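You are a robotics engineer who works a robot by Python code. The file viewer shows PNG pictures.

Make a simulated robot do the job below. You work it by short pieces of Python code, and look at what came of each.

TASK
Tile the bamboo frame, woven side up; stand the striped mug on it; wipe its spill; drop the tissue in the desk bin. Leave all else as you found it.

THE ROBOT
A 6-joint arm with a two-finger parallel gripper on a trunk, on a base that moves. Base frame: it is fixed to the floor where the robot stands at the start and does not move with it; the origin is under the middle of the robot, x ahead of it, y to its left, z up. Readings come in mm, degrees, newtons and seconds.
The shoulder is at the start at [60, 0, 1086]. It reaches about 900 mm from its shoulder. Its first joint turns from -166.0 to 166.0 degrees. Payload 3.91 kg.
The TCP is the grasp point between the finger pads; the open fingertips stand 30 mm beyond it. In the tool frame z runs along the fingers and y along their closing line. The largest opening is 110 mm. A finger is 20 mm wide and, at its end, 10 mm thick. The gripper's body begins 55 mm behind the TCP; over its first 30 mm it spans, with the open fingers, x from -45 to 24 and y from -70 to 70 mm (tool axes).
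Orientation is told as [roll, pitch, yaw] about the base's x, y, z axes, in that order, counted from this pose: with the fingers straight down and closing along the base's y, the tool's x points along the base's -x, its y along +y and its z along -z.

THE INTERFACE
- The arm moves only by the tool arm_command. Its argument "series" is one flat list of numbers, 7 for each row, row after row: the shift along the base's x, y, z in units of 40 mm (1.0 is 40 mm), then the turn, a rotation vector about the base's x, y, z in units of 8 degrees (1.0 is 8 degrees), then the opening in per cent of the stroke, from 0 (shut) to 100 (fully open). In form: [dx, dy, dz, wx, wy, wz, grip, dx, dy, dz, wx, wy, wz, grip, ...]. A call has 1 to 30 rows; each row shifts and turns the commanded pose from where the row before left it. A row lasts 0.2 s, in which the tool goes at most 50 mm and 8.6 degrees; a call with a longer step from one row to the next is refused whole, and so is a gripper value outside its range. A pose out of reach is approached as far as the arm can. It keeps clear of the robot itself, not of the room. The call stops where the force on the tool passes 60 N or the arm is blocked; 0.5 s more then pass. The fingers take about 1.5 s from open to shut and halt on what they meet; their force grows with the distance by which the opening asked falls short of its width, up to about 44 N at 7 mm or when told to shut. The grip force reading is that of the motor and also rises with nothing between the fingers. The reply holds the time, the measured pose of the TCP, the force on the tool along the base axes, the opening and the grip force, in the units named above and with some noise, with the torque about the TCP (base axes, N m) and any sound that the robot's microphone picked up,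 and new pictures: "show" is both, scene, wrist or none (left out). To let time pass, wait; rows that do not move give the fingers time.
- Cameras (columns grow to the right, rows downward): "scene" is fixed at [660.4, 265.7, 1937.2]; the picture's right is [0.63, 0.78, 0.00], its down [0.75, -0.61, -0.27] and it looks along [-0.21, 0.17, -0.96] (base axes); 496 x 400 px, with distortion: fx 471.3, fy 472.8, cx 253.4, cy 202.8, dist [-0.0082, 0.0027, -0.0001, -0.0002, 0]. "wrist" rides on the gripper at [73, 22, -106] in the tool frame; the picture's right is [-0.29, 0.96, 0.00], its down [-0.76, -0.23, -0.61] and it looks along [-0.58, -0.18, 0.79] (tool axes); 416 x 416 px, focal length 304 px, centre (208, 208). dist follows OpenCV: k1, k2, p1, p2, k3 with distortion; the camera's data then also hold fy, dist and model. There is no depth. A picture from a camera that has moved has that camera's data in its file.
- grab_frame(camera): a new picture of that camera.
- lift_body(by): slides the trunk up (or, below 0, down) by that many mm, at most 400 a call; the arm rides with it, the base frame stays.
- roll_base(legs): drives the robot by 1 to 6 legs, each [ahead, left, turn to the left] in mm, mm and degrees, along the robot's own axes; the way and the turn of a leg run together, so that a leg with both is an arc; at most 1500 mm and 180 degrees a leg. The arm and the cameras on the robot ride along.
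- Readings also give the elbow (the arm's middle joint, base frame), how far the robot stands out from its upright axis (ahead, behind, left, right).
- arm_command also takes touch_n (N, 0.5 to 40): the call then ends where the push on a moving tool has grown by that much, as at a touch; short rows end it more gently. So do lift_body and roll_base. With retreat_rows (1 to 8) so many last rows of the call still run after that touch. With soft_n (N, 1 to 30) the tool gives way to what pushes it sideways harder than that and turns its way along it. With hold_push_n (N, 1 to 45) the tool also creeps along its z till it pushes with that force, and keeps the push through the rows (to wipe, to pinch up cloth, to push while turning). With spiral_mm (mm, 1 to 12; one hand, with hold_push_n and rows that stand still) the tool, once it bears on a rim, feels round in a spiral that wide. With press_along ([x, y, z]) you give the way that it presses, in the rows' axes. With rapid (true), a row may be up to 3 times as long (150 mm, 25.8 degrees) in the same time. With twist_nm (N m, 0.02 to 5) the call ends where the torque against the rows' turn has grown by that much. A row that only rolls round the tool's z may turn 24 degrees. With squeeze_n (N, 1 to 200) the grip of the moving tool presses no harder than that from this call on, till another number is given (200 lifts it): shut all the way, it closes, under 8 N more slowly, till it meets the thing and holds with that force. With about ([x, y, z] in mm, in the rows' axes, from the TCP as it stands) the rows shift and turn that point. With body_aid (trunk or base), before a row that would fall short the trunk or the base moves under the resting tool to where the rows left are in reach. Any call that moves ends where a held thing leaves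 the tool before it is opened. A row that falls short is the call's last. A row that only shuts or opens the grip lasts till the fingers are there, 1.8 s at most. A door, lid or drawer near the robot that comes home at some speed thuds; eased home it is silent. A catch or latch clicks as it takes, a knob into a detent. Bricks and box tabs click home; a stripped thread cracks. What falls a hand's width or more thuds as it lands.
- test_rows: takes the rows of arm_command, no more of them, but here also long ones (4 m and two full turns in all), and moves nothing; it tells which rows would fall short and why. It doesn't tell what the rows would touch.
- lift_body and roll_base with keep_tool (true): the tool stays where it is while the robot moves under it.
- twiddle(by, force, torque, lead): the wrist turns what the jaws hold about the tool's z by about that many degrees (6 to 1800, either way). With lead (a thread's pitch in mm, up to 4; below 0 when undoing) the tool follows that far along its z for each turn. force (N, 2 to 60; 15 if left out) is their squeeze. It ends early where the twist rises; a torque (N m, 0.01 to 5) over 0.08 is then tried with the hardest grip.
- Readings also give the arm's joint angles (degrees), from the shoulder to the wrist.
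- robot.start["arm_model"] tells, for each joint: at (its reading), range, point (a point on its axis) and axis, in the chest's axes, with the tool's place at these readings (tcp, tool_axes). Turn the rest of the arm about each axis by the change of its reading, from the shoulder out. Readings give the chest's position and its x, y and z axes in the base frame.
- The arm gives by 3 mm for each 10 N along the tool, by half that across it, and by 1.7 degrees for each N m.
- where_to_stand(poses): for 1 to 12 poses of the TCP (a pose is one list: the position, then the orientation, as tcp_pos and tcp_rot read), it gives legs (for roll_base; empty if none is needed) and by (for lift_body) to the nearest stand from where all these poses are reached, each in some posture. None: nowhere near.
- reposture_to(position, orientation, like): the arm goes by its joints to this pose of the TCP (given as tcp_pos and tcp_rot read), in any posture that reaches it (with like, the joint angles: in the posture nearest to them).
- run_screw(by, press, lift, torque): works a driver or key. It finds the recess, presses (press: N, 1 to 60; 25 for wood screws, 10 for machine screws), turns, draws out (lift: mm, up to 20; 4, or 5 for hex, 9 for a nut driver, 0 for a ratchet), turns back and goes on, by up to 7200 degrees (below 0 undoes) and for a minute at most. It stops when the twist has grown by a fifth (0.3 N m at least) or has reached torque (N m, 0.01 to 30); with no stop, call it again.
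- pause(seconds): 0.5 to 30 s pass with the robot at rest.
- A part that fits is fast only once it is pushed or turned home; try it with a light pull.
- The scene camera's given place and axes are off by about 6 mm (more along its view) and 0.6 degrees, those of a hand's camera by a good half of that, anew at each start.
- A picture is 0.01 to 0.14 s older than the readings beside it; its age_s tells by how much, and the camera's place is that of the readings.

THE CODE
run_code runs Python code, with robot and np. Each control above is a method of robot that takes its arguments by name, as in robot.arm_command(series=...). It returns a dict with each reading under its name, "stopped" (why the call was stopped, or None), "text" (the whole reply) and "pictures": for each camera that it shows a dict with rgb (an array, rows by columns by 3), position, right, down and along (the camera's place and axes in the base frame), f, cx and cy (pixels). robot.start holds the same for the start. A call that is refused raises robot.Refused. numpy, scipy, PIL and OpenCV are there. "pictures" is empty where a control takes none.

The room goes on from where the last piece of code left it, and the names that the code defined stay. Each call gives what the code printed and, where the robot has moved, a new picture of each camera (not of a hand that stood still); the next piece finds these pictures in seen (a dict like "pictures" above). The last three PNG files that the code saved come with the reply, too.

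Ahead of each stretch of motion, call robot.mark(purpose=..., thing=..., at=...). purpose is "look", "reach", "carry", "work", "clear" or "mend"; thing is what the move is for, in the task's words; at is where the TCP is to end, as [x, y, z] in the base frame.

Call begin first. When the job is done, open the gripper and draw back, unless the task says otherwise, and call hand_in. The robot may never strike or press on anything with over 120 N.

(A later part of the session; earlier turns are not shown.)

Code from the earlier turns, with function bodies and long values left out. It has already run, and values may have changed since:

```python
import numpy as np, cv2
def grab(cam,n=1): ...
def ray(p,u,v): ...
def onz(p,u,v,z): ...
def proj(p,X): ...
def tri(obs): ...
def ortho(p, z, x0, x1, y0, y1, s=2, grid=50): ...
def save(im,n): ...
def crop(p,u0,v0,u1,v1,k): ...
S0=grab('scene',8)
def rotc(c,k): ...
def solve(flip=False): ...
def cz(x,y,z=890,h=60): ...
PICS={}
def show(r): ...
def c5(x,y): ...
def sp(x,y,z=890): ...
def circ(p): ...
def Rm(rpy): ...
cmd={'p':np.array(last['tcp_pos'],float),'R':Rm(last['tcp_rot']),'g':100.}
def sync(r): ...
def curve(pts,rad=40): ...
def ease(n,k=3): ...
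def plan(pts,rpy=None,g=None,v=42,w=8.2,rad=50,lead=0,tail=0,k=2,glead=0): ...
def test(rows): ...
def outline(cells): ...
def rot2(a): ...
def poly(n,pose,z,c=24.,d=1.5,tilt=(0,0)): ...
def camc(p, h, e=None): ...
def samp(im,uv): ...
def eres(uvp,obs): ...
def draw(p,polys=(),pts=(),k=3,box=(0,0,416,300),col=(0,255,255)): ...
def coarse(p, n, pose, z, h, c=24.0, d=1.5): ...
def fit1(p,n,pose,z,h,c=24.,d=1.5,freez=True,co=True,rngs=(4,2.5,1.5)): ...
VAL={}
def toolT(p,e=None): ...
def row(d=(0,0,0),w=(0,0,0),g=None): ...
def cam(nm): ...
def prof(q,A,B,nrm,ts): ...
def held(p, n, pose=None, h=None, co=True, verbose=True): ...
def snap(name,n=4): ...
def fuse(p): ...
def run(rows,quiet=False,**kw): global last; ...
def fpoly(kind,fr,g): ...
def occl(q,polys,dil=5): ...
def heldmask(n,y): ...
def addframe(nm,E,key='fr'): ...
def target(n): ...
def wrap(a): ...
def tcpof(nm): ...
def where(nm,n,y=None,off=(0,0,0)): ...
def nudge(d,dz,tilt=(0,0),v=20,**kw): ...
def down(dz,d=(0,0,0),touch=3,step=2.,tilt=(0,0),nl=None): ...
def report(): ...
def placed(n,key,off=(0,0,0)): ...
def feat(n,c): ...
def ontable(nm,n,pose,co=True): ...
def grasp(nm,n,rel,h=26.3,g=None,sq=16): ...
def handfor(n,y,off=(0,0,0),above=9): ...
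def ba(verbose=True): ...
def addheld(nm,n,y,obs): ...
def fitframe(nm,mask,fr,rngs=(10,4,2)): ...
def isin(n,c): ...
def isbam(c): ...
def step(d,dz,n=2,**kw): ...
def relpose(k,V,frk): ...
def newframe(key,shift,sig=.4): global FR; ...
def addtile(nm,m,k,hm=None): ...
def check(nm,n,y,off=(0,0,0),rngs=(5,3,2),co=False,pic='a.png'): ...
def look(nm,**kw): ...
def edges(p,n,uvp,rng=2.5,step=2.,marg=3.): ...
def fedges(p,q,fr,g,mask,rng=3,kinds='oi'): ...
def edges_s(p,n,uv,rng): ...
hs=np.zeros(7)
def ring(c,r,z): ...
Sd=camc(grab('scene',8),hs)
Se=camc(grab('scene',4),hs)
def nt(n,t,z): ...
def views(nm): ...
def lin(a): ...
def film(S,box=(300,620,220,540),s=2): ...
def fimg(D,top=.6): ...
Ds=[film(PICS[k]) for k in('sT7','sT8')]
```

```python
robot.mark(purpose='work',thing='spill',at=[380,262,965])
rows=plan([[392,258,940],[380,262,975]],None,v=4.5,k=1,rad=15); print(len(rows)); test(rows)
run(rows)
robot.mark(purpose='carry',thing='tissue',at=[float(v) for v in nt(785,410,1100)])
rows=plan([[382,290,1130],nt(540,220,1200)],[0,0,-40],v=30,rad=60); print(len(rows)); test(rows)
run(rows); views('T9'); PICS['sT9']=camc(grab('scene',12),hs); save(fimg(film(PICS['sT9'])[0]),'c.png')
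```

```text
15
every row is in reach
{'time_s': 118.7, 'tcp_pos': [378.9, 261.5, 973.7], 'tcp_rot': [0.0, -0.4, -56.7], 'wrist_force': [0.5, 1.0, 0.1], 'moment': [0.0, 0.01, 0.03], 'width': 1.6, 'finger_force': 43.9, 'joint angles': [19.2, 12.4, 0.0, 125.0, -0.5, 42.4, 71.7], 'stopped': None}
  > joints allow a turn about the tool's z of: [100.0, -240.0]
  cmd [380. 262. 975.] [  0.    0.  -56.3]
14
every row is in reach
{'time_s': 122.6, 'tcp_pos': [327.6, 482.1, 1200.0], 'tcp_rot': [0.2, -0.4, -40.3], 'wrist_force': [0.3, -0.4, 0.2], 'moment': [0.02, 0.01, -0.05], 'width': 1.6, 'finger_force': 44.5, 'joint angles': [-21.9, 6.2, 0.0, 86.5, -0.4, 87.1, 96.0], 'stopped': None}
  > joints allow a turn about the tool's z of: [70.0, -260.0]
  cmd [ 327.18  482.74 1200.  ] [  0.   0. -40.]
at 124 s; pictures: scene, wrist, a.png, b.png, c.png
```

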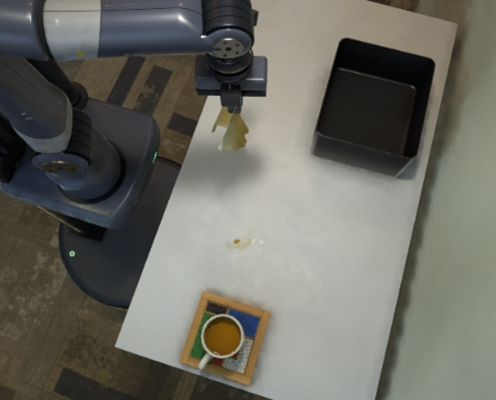

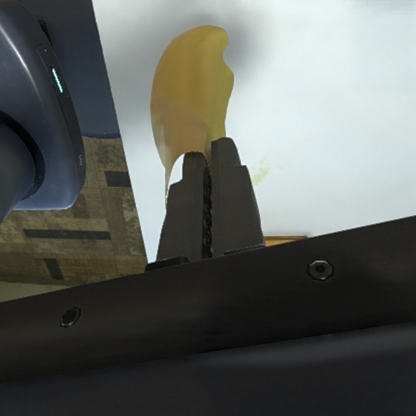

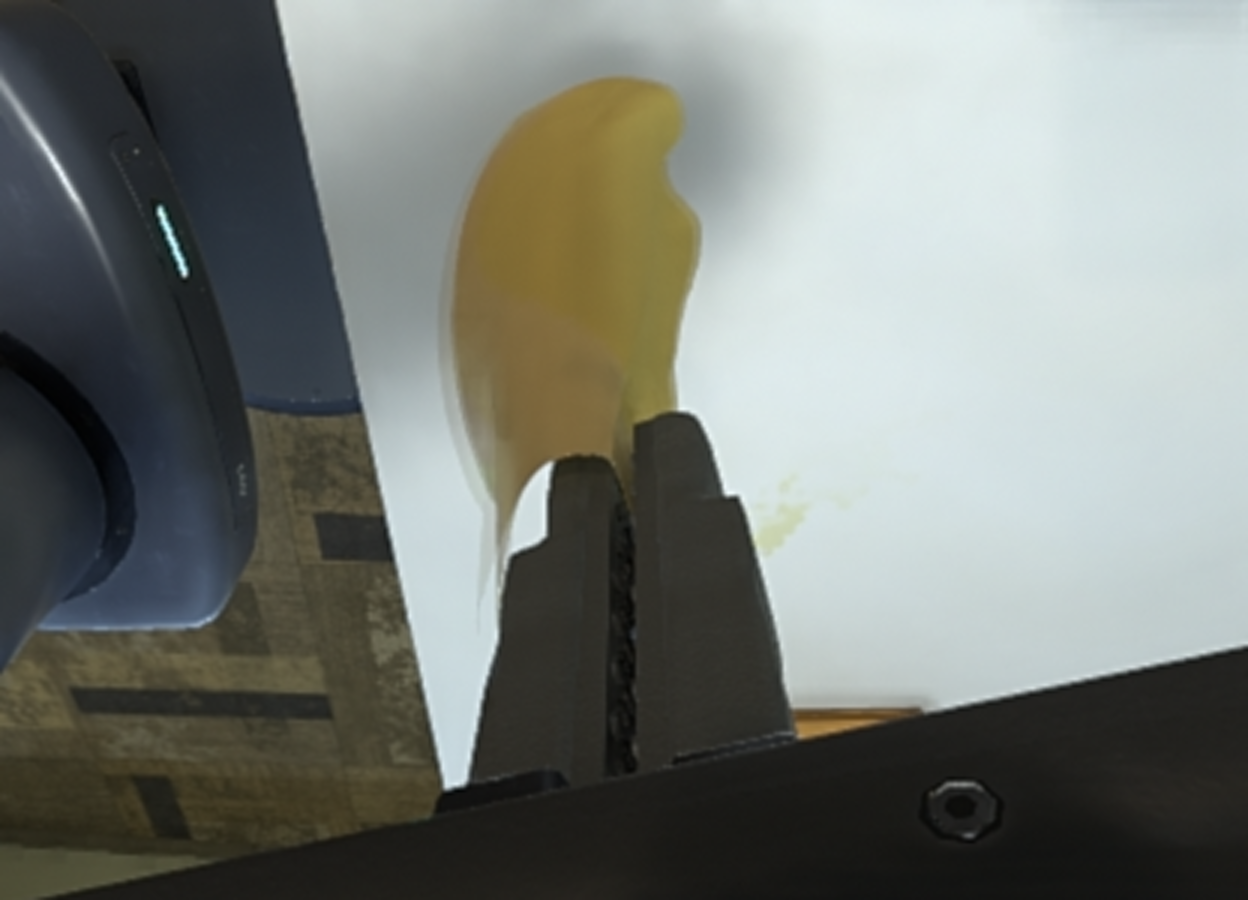

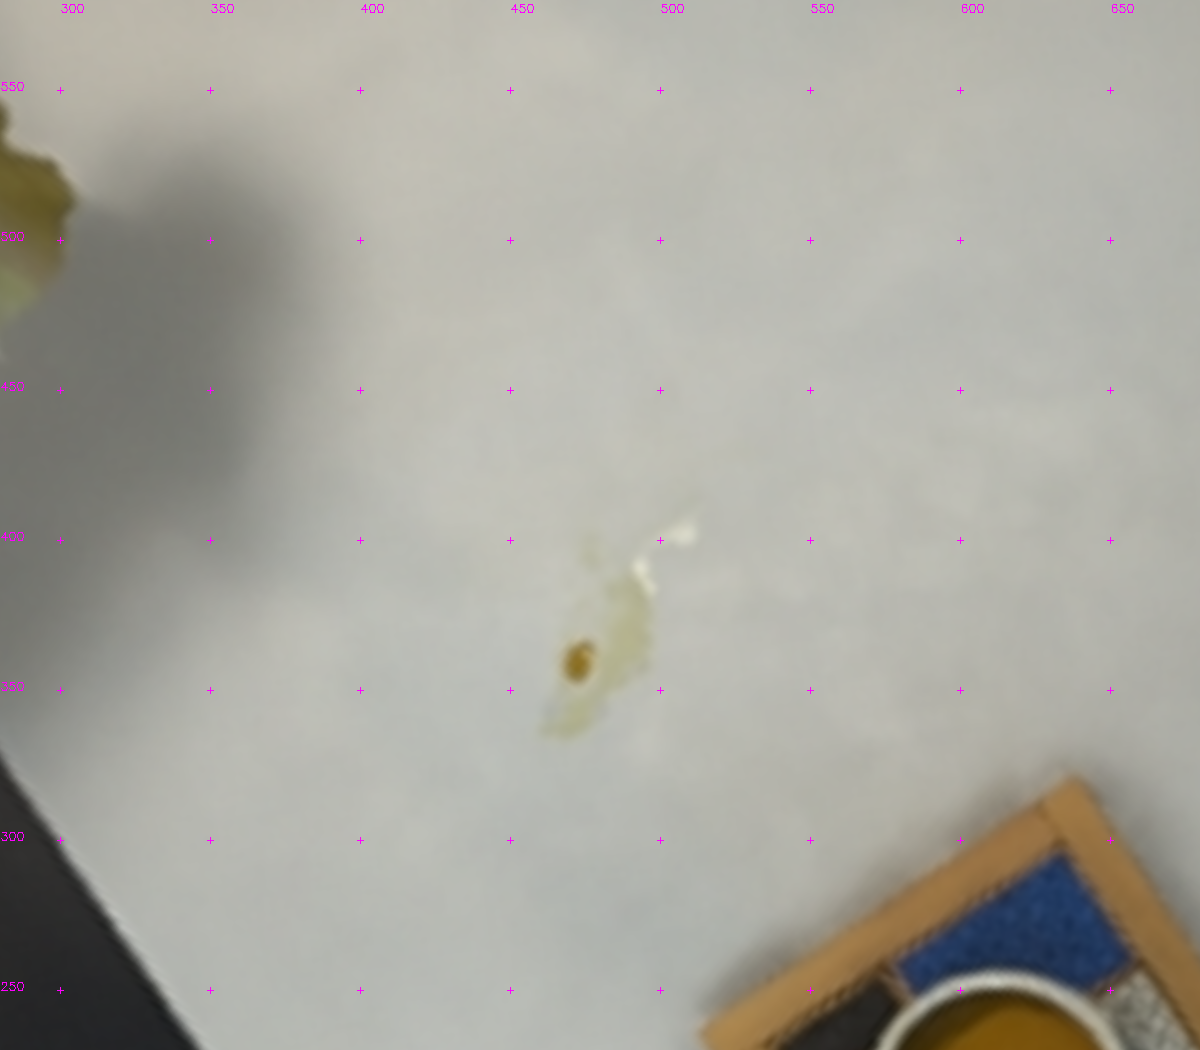

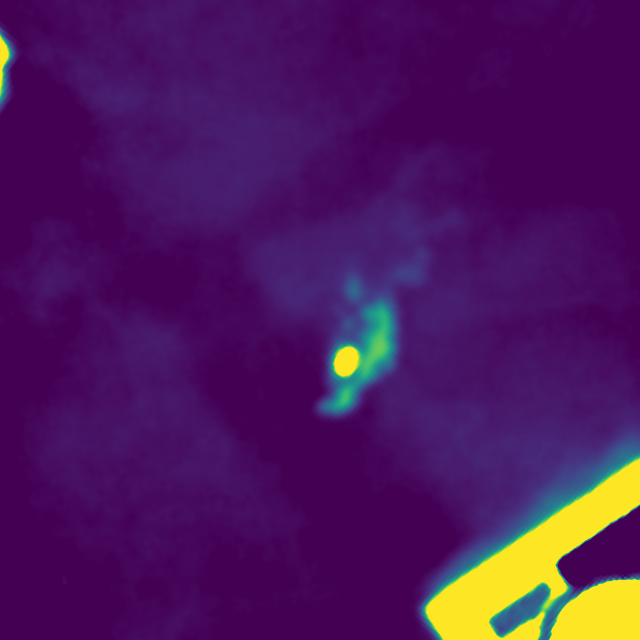

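```python
S=PICS['sT9']
for z in (995,1020): print([ (onz(S,u,v,z)[:2]-cmd['p'][:2]).round(0) for u,v in[(220,149),(232,150),(245,143),(247,130)]])
robot.mark(purpose='work',thing='spill',at=[470,355,1035])
rows=plan([[455,372,1135],[470,360,1112]],None,v=26,rad=20,k=3); test(rows)
run(rows); views('T10')
```

```text
[array([-17., -37.]), array([  1., -18.]), array([ 6., 14.]), array([-15.,  36.])]
[array([ -7., -42.]), array([ 10., -24.]), array([14.,  7.]), array([-6., 29.])]
every row is in reach
{'time_s': 126.7, 'tcp_pos': [470.2, 359.3, 1110.7], 'tcp_rot': [0.2, -0.4, -40.3], 'wrist_force': [0.1, 0.6, -0.1], 'moment': [-0.01, 0.0, -0.04], 'width': 1.6, 'finger_force': 44.6, 'joint angles': [8.2, 14.3, 0.0, 93.2, -0.3, 72.1, 66.0], 'stopped': None}
  > joints allow a turn about the tool's z of: [100.0, -230.0]
  cmd [ 470.  360. 1112.] [  0.   0. -40.]
at 127 s; pictures: scene, wrist, a.png, b.png
```

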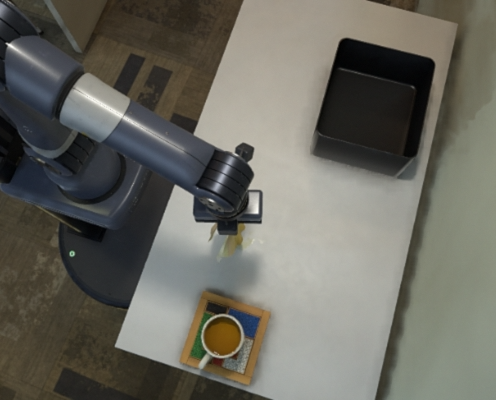

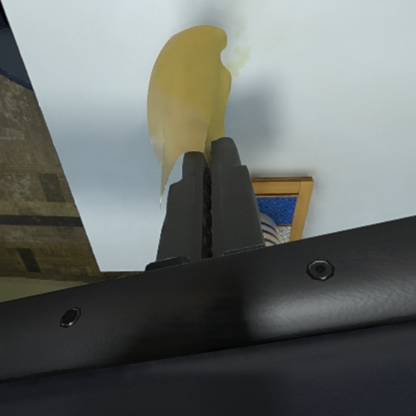

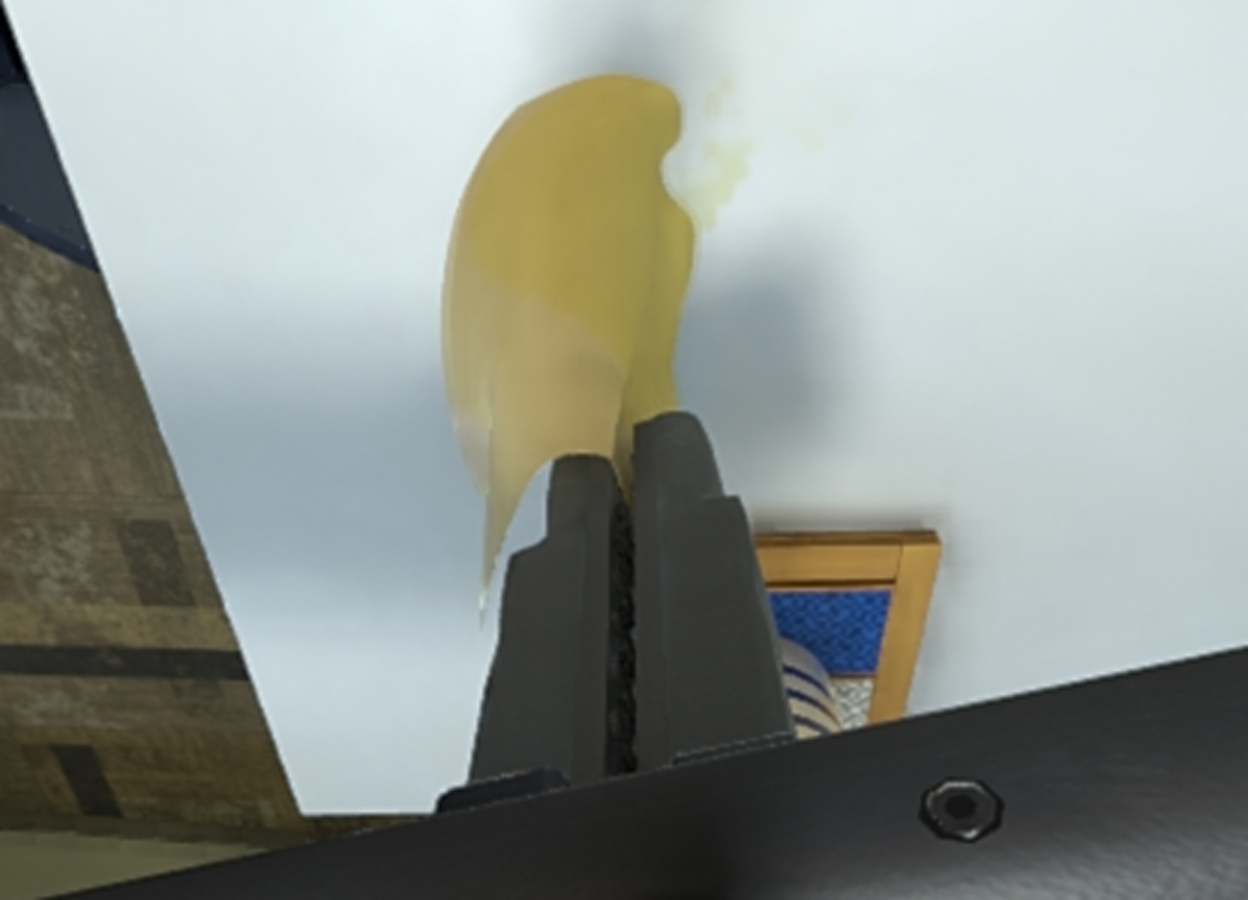

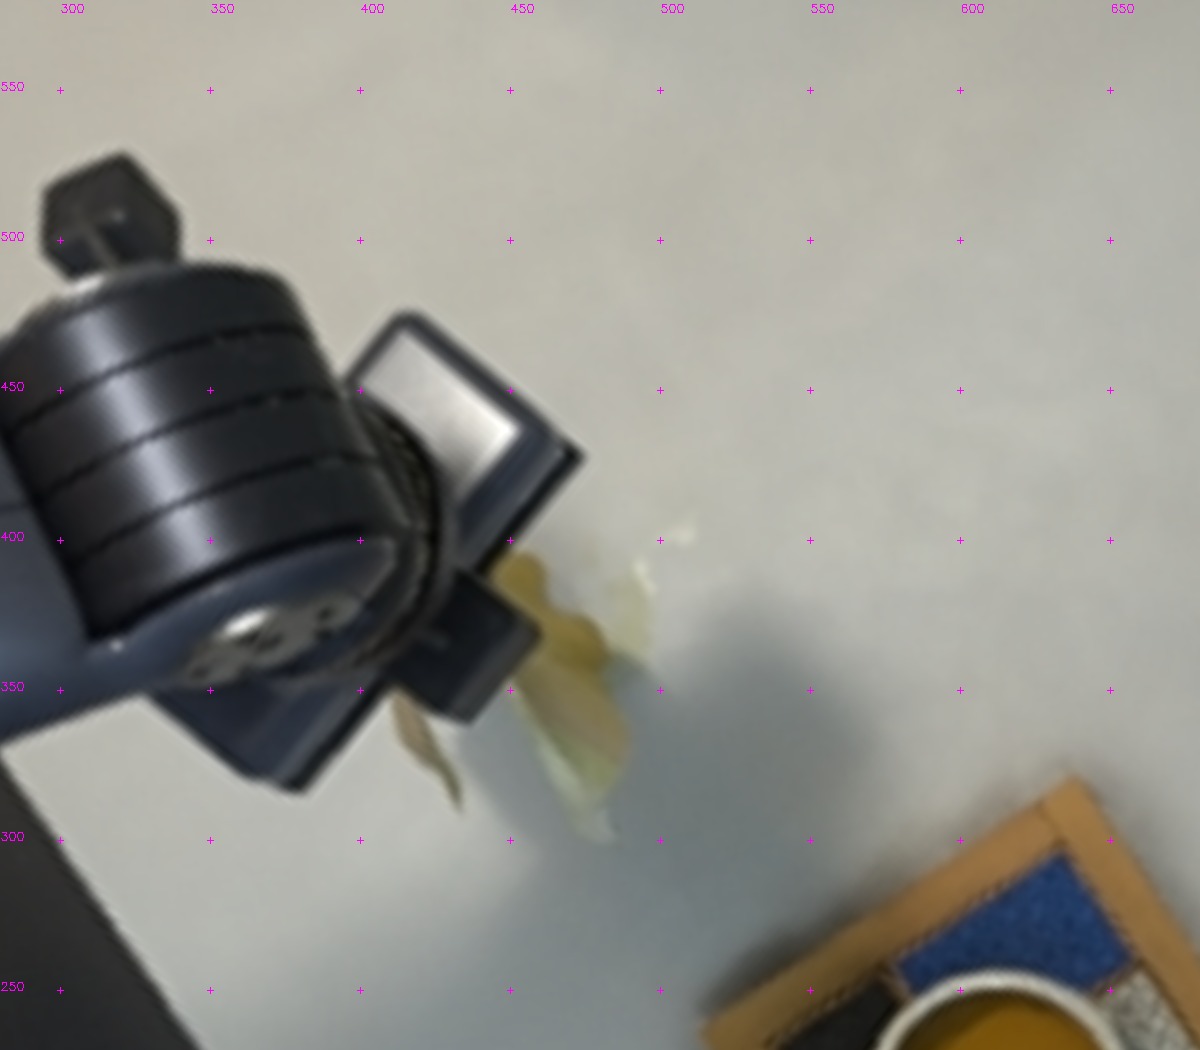

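```python
rows=plan([[484,376,1082],[445,350,1012]],None,v=9,rad=15,k=1); print(len(rows))
run(rows+[row()]*5); views('T11')
```

```text
14
{'time_s': 131.2, 'tcp_pos': [444.6, 349.3, 1010.7], 'tcp_rot': [0.2, -0.4, -40.3], 'wrist_force': [0.3, 0.1, -0.1], 'moment': [0.01, 0.01, -0.05], 'width': 1.6, 'finger_force': 43.5, 'joint angles': [7.7, 19.3, 0.0, 106.9, -0.3, 53.5, 66.5], 'stopped': None}
  > mean force: [0.17, -0.08, -0.12]
  > joints allow a turn about the tool's z of: [100.0, -240.0]
  cmd [ 445.  350. 1012.] [  0.   0. -40.]
at 131 s; pictures: scene, wrist, a.png, b.png
```

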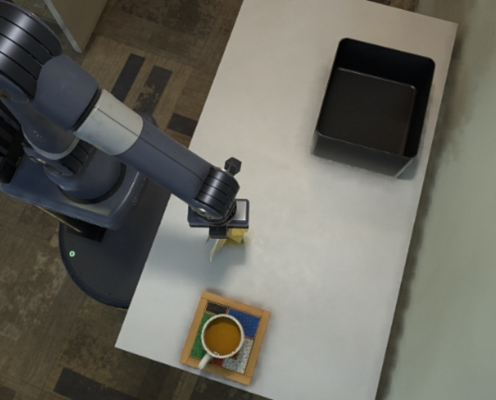

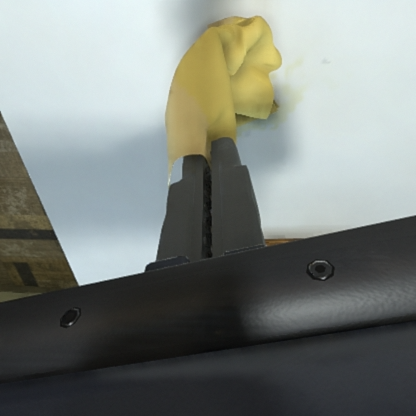

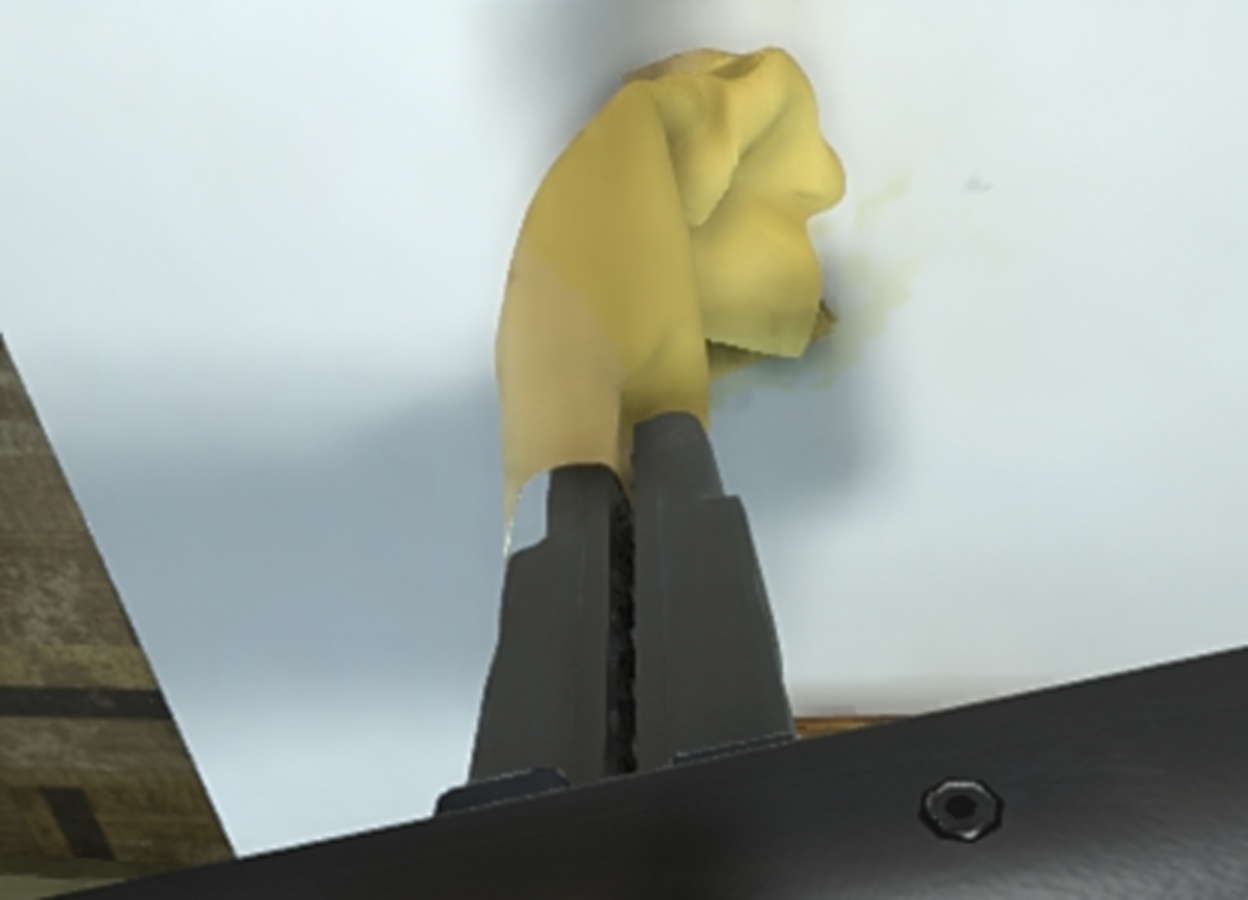

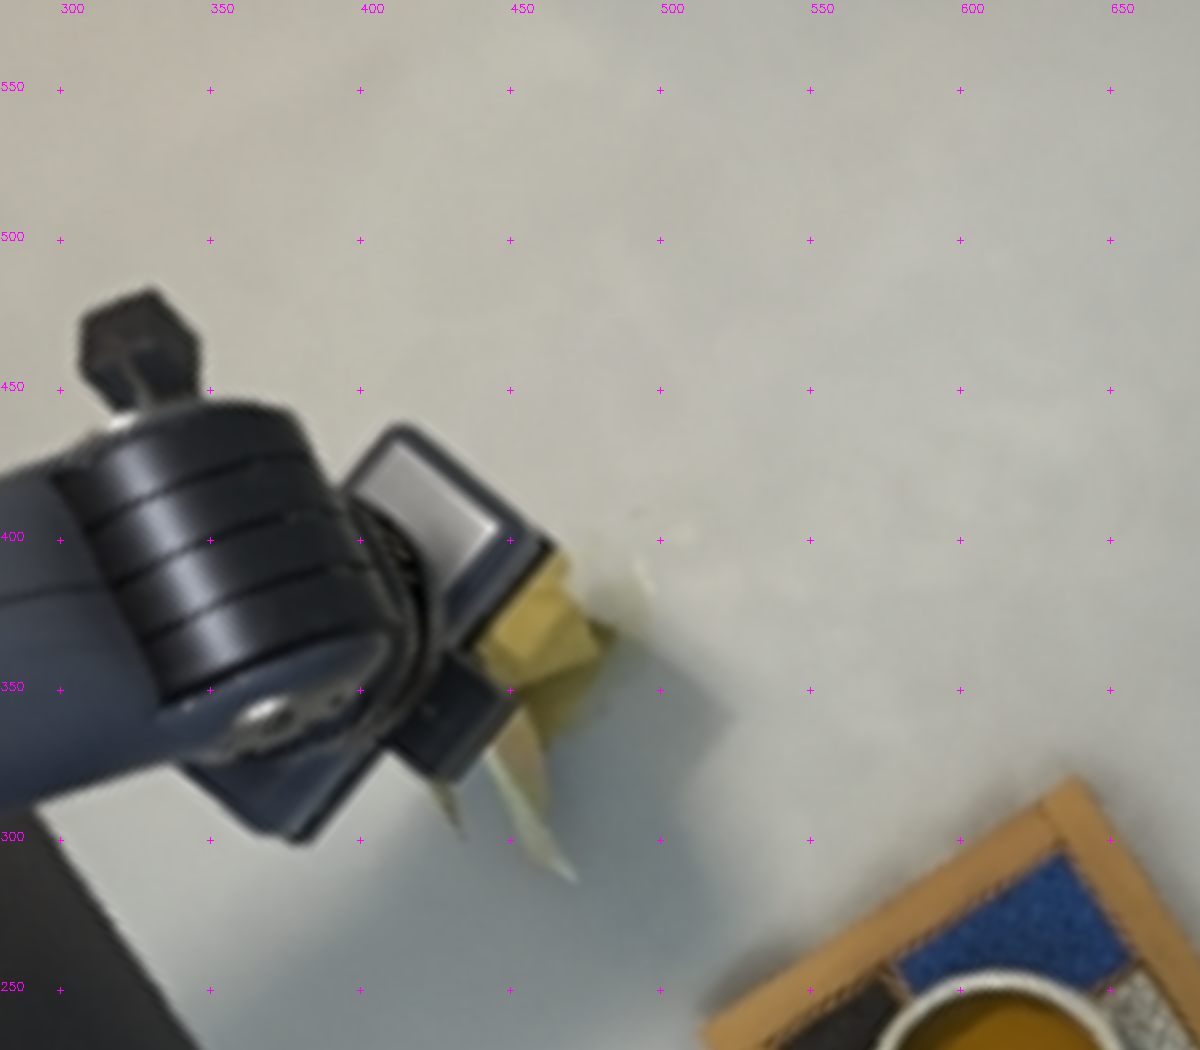

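```python
last=robot.pause(seconds=3)
rows=plan([[480,355,1022]],None,v=6,k=1)
run(rows,quiet=True)
robot.mark(purpose='carry',thing='tissue',at=[float(v) for v in nt(785,410,1100)])
rows=plan([[480,362,1130],[462,450,1190]],None,v=22,rad=40,k=2); run(rows); views('T12'); PICS['sT12']=camc(grab('scene',12),hs); save(fimg(film(PICS['sT12'])[0]),'c.png')
```

```text
{'time_s': 139.1, 'tcp_pos': [460.5, 450.7, 1191.6], 'tcp_rot': [0.2, -0.4, -40.3], 'wrist_force': [1.0, -0.4, 0.5], 'moment': [-0.01, 0.0, -0.02], 'width': 1.6, 'finger_force': 44.1, 'joint angles': [-3.9, 17.2, 0.0, 75.6, -0.3, 86.9, 78.0], 'stopped': None}
  > joints allow a turn about the tool's z of: [90.0, -250.0]
  cmd [ 462.  450. 1190.] [  0.   0. -40.]
at 141 s; pictures: scene, wrist, a.png, b.png, c.png
```

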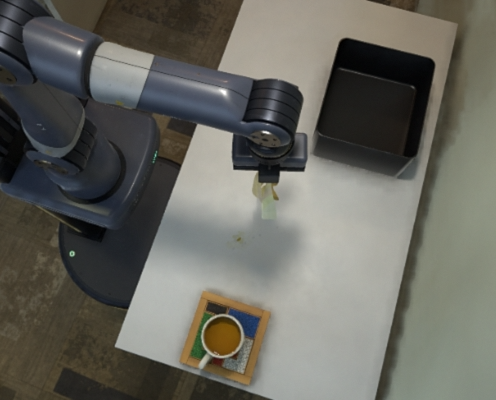

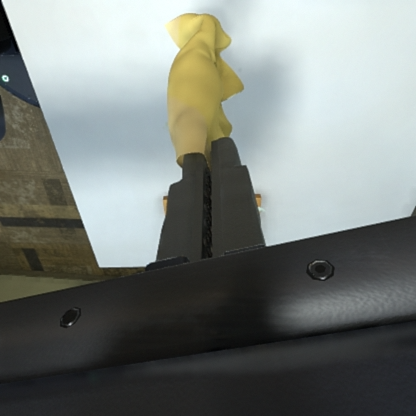

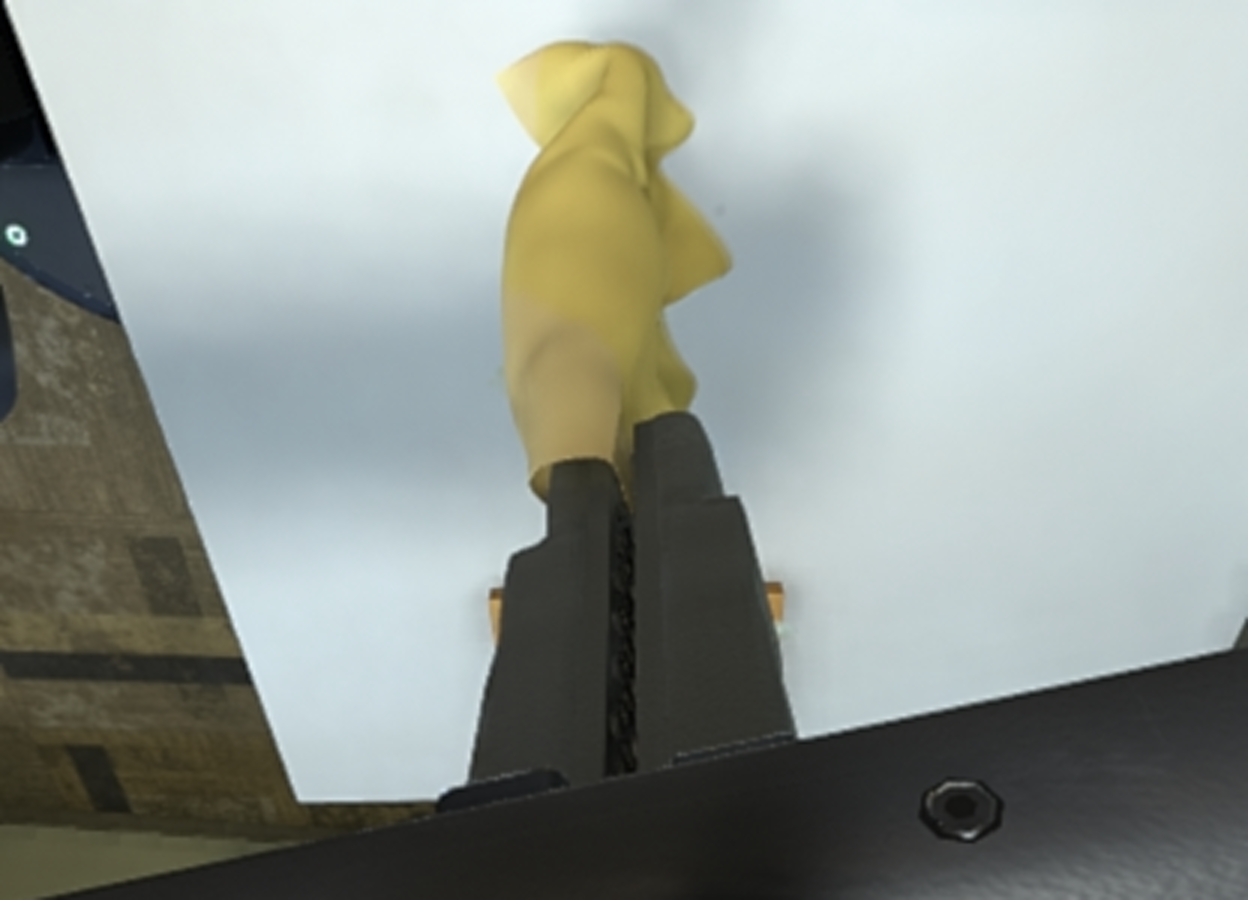

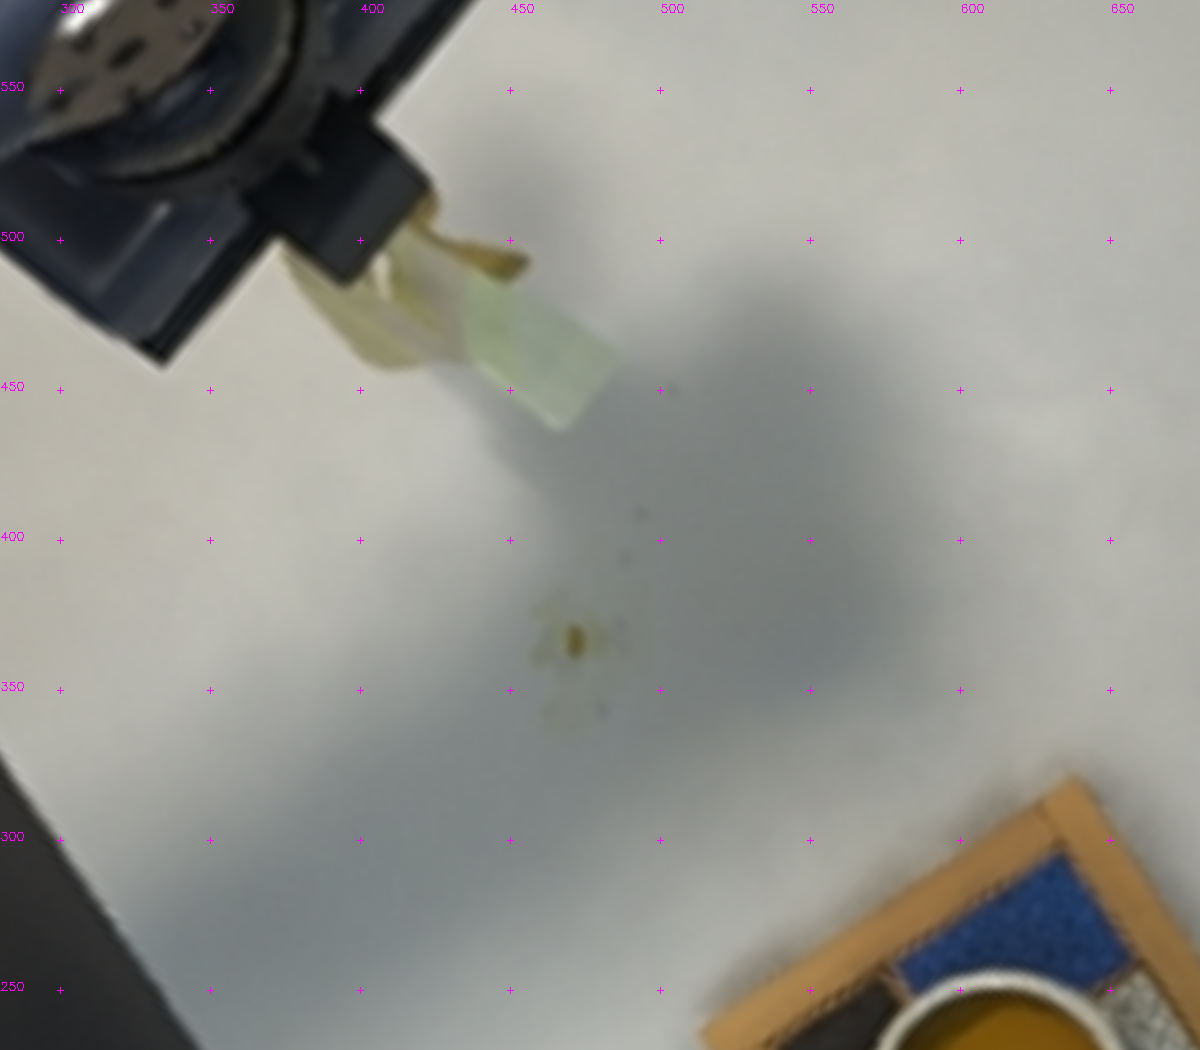

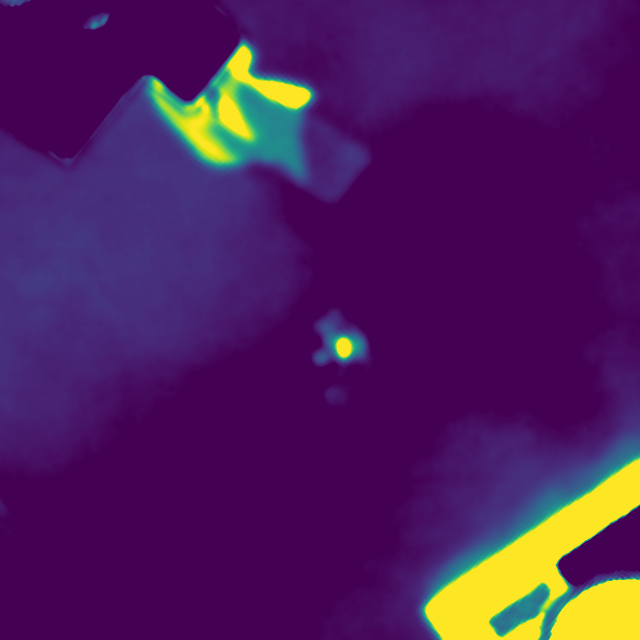

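```python
def amount(S,c,r):
    xs=np.arange(-r-8,r+8,.5); X,Y=np.meshgrid(xs,xs); G=samp(S['f32'],proj(Sd,np.stack([X+c[0],Y+c[1],np.full_like(X,900)],-1)))[...,1]; rr=np.hypot(X,Y)
    return (np.log(np.median(G[(rr>r)&(rr<r+8)])/G)[rr<r]).sum()*.25
print(amount(PICS['sT12'],(472,366),10),amount(PICS['sT9'],(472,359),11),amount(Se,(461,403),38))
S=PICS['sT12']; q=camc(PICS['T12'],VAL['H'])
print(tri([(q,783/3,630/3),(S,*proj(S,[487,459,901]))]))
save(crop(S,225,150,315,260,9),'a.png'); save(crop(q,140,0,290,260,4),'b.png')
```

```text
25.358105 42.95498 1209.0502
(array([ 524.08893348,  416.45651923, 1120.17213762]), [np.float64(0.38242446936756314), np.float64(0.3824244693675394)])
at 141 s; pictures: a.png, b.png
```

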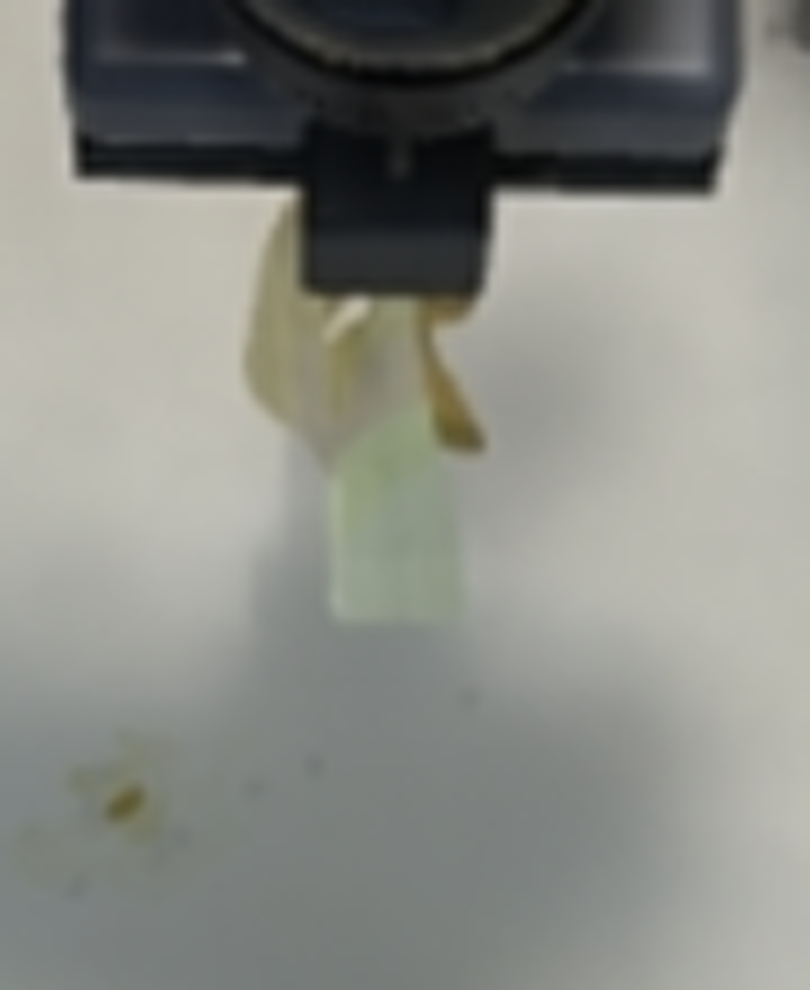

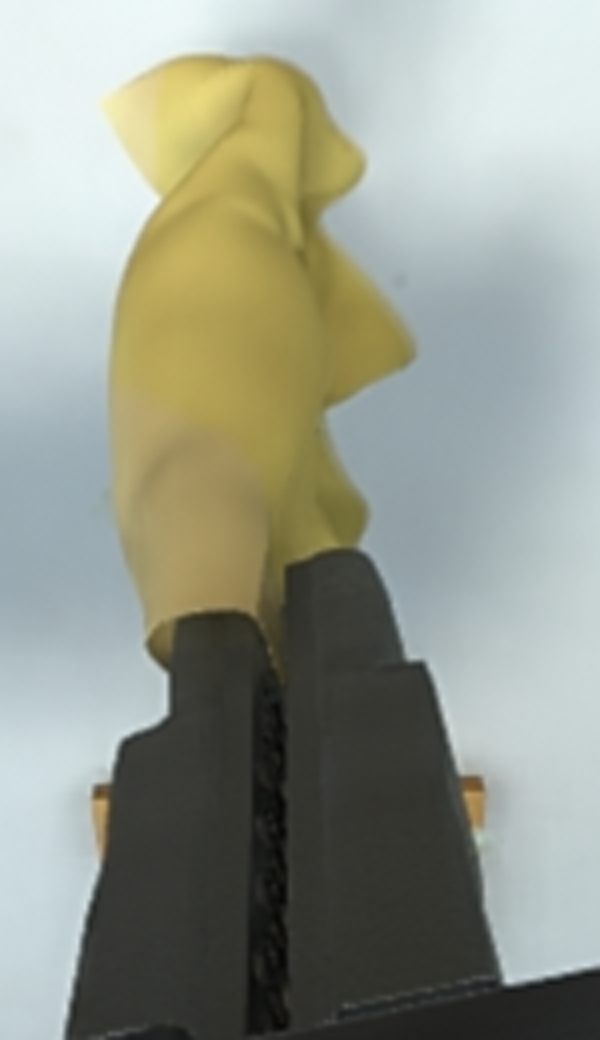

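```python
robot.mark(purpose='work',thing='spill',at=[425,402,955])
rows=plan([[385,435,1095],[424,403,958]],None,v=18,rad=40,k=3); print(len(rows)); test(rows)
run(rows); views('T13')
im=ortho(PICS['sT13'],901,380,560,290,470,s=6); cv2.circle(im,(int((472-380)*6),int((470-366)*6)),36,(0,255,255),1); save(im,'b.png')
```

```text
18
every row is in reach
{'time_s': 144.6, 'tcp_pos': [423.2, 403.1, 959.6], 'tcp_rot': [0.2, -0.4, -40.3], 'wrist_force': [1.0, -0.4, 0.1], 'moment': [-0.03, 0.0, -0.05], 'width': 1.6, 'finger_force': 43.7, 'joint angles': [-1.5, 27.1, 0.0, 108.2, -0.4, 44.4, 75.9], 'stopped': None}
  > joints allow a turn about the tool's z of: [90.0, -240.0]
  cmd [424. 403. 958.] [  0.   0. -40.]
at 145 s; pictures: scene, wrist, a.png, b.png
```

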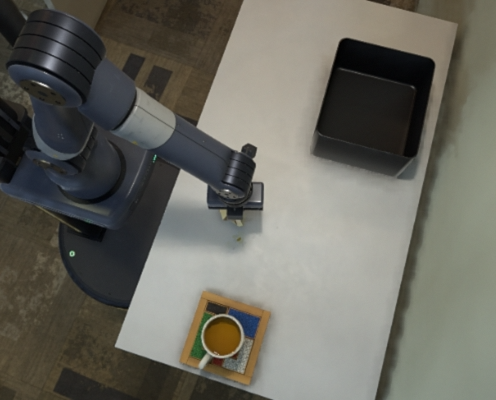

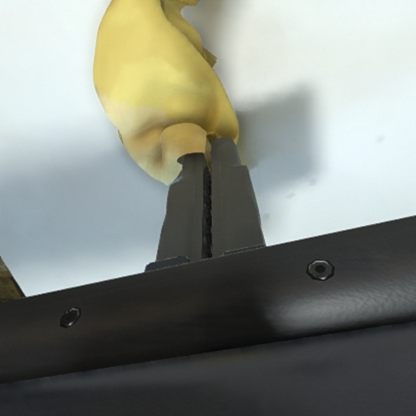

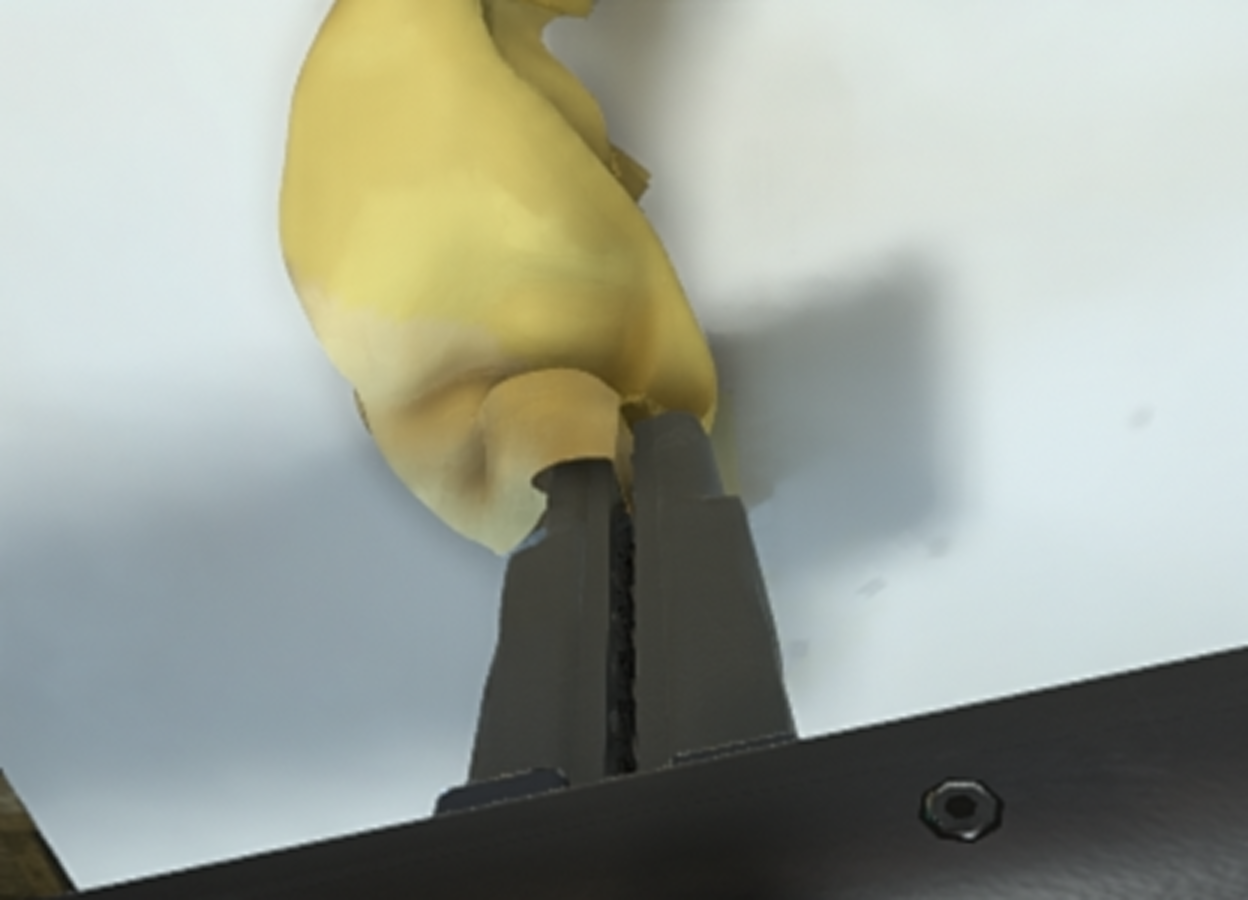

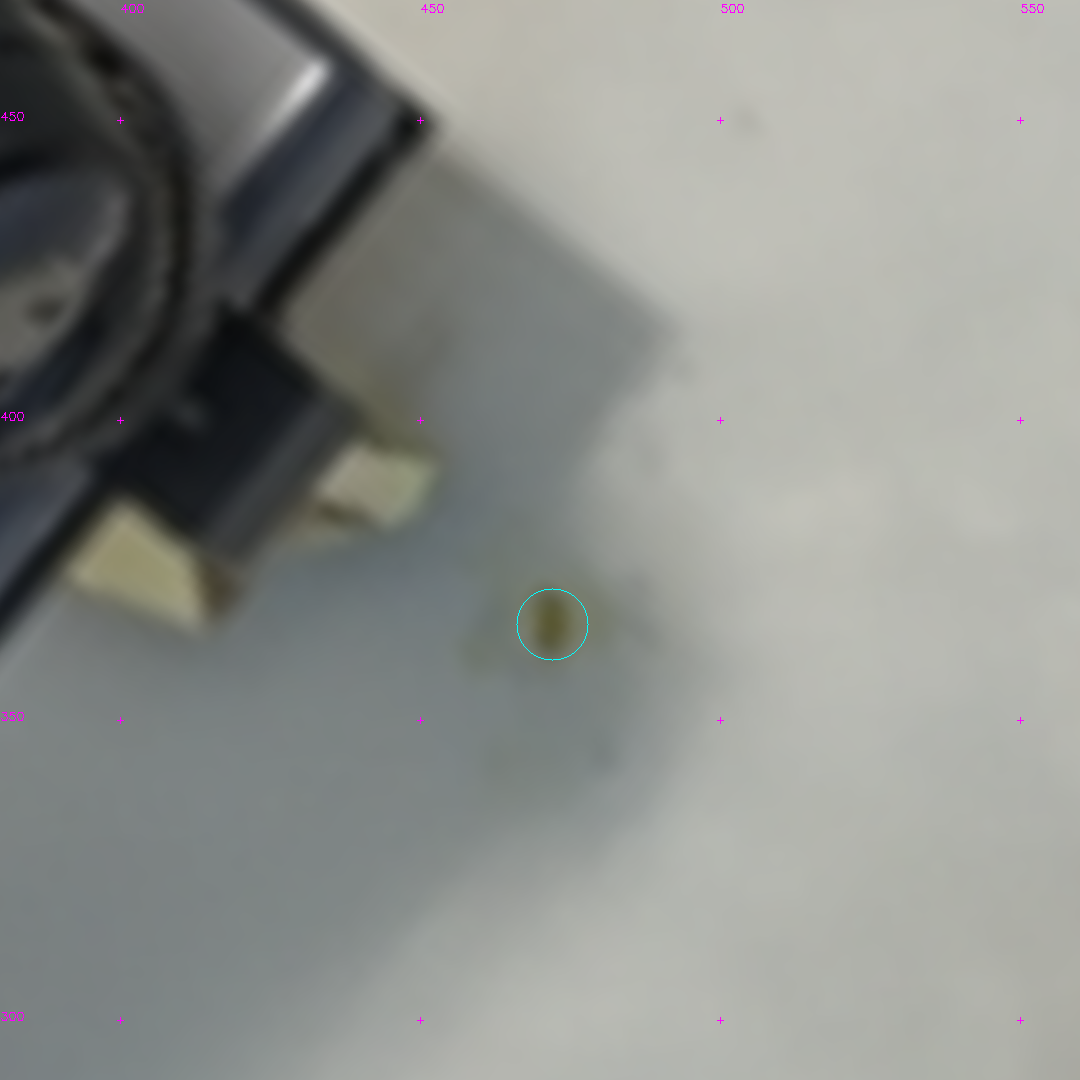

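```python
run(plan([cmd['p']+[38,-31,-9]],None,v=5,k=1)+[row()]*8); views('T14')
im=ortho(PICS['sT14'],901,380,560,290,470,s=6); cv2.circle(im,(int((472-380)*6),int((470-366)*6)),36,(0,255,255),1); save(im,'b.png')
```

```text
{'time_s': 148.4, 'tcp_pos': [460.1, 372.6, 948.5], 'tcp_rot': [0.2, -0.4, -40.3], 'wrist_force': [0.1, 0.4, -0.6], 'moment': [0.0, -0.03, -0.03], 'width': 1.6, 'finger_force': 43.7, 'joint angles': [5.8, 30.2, 0.0, 105.5, -0.4, 44.0, 68.5], 'stopped': None}
  > mean force: [0.07, -0.01, 0.04]
  > joints allow a turn about the tool's z of: [100.0, -240.0]
  cmd [462. 372. 949.] [  0.   0. -40.]
at 148 s; pictures: scene, wrist, a.png, b.png
```

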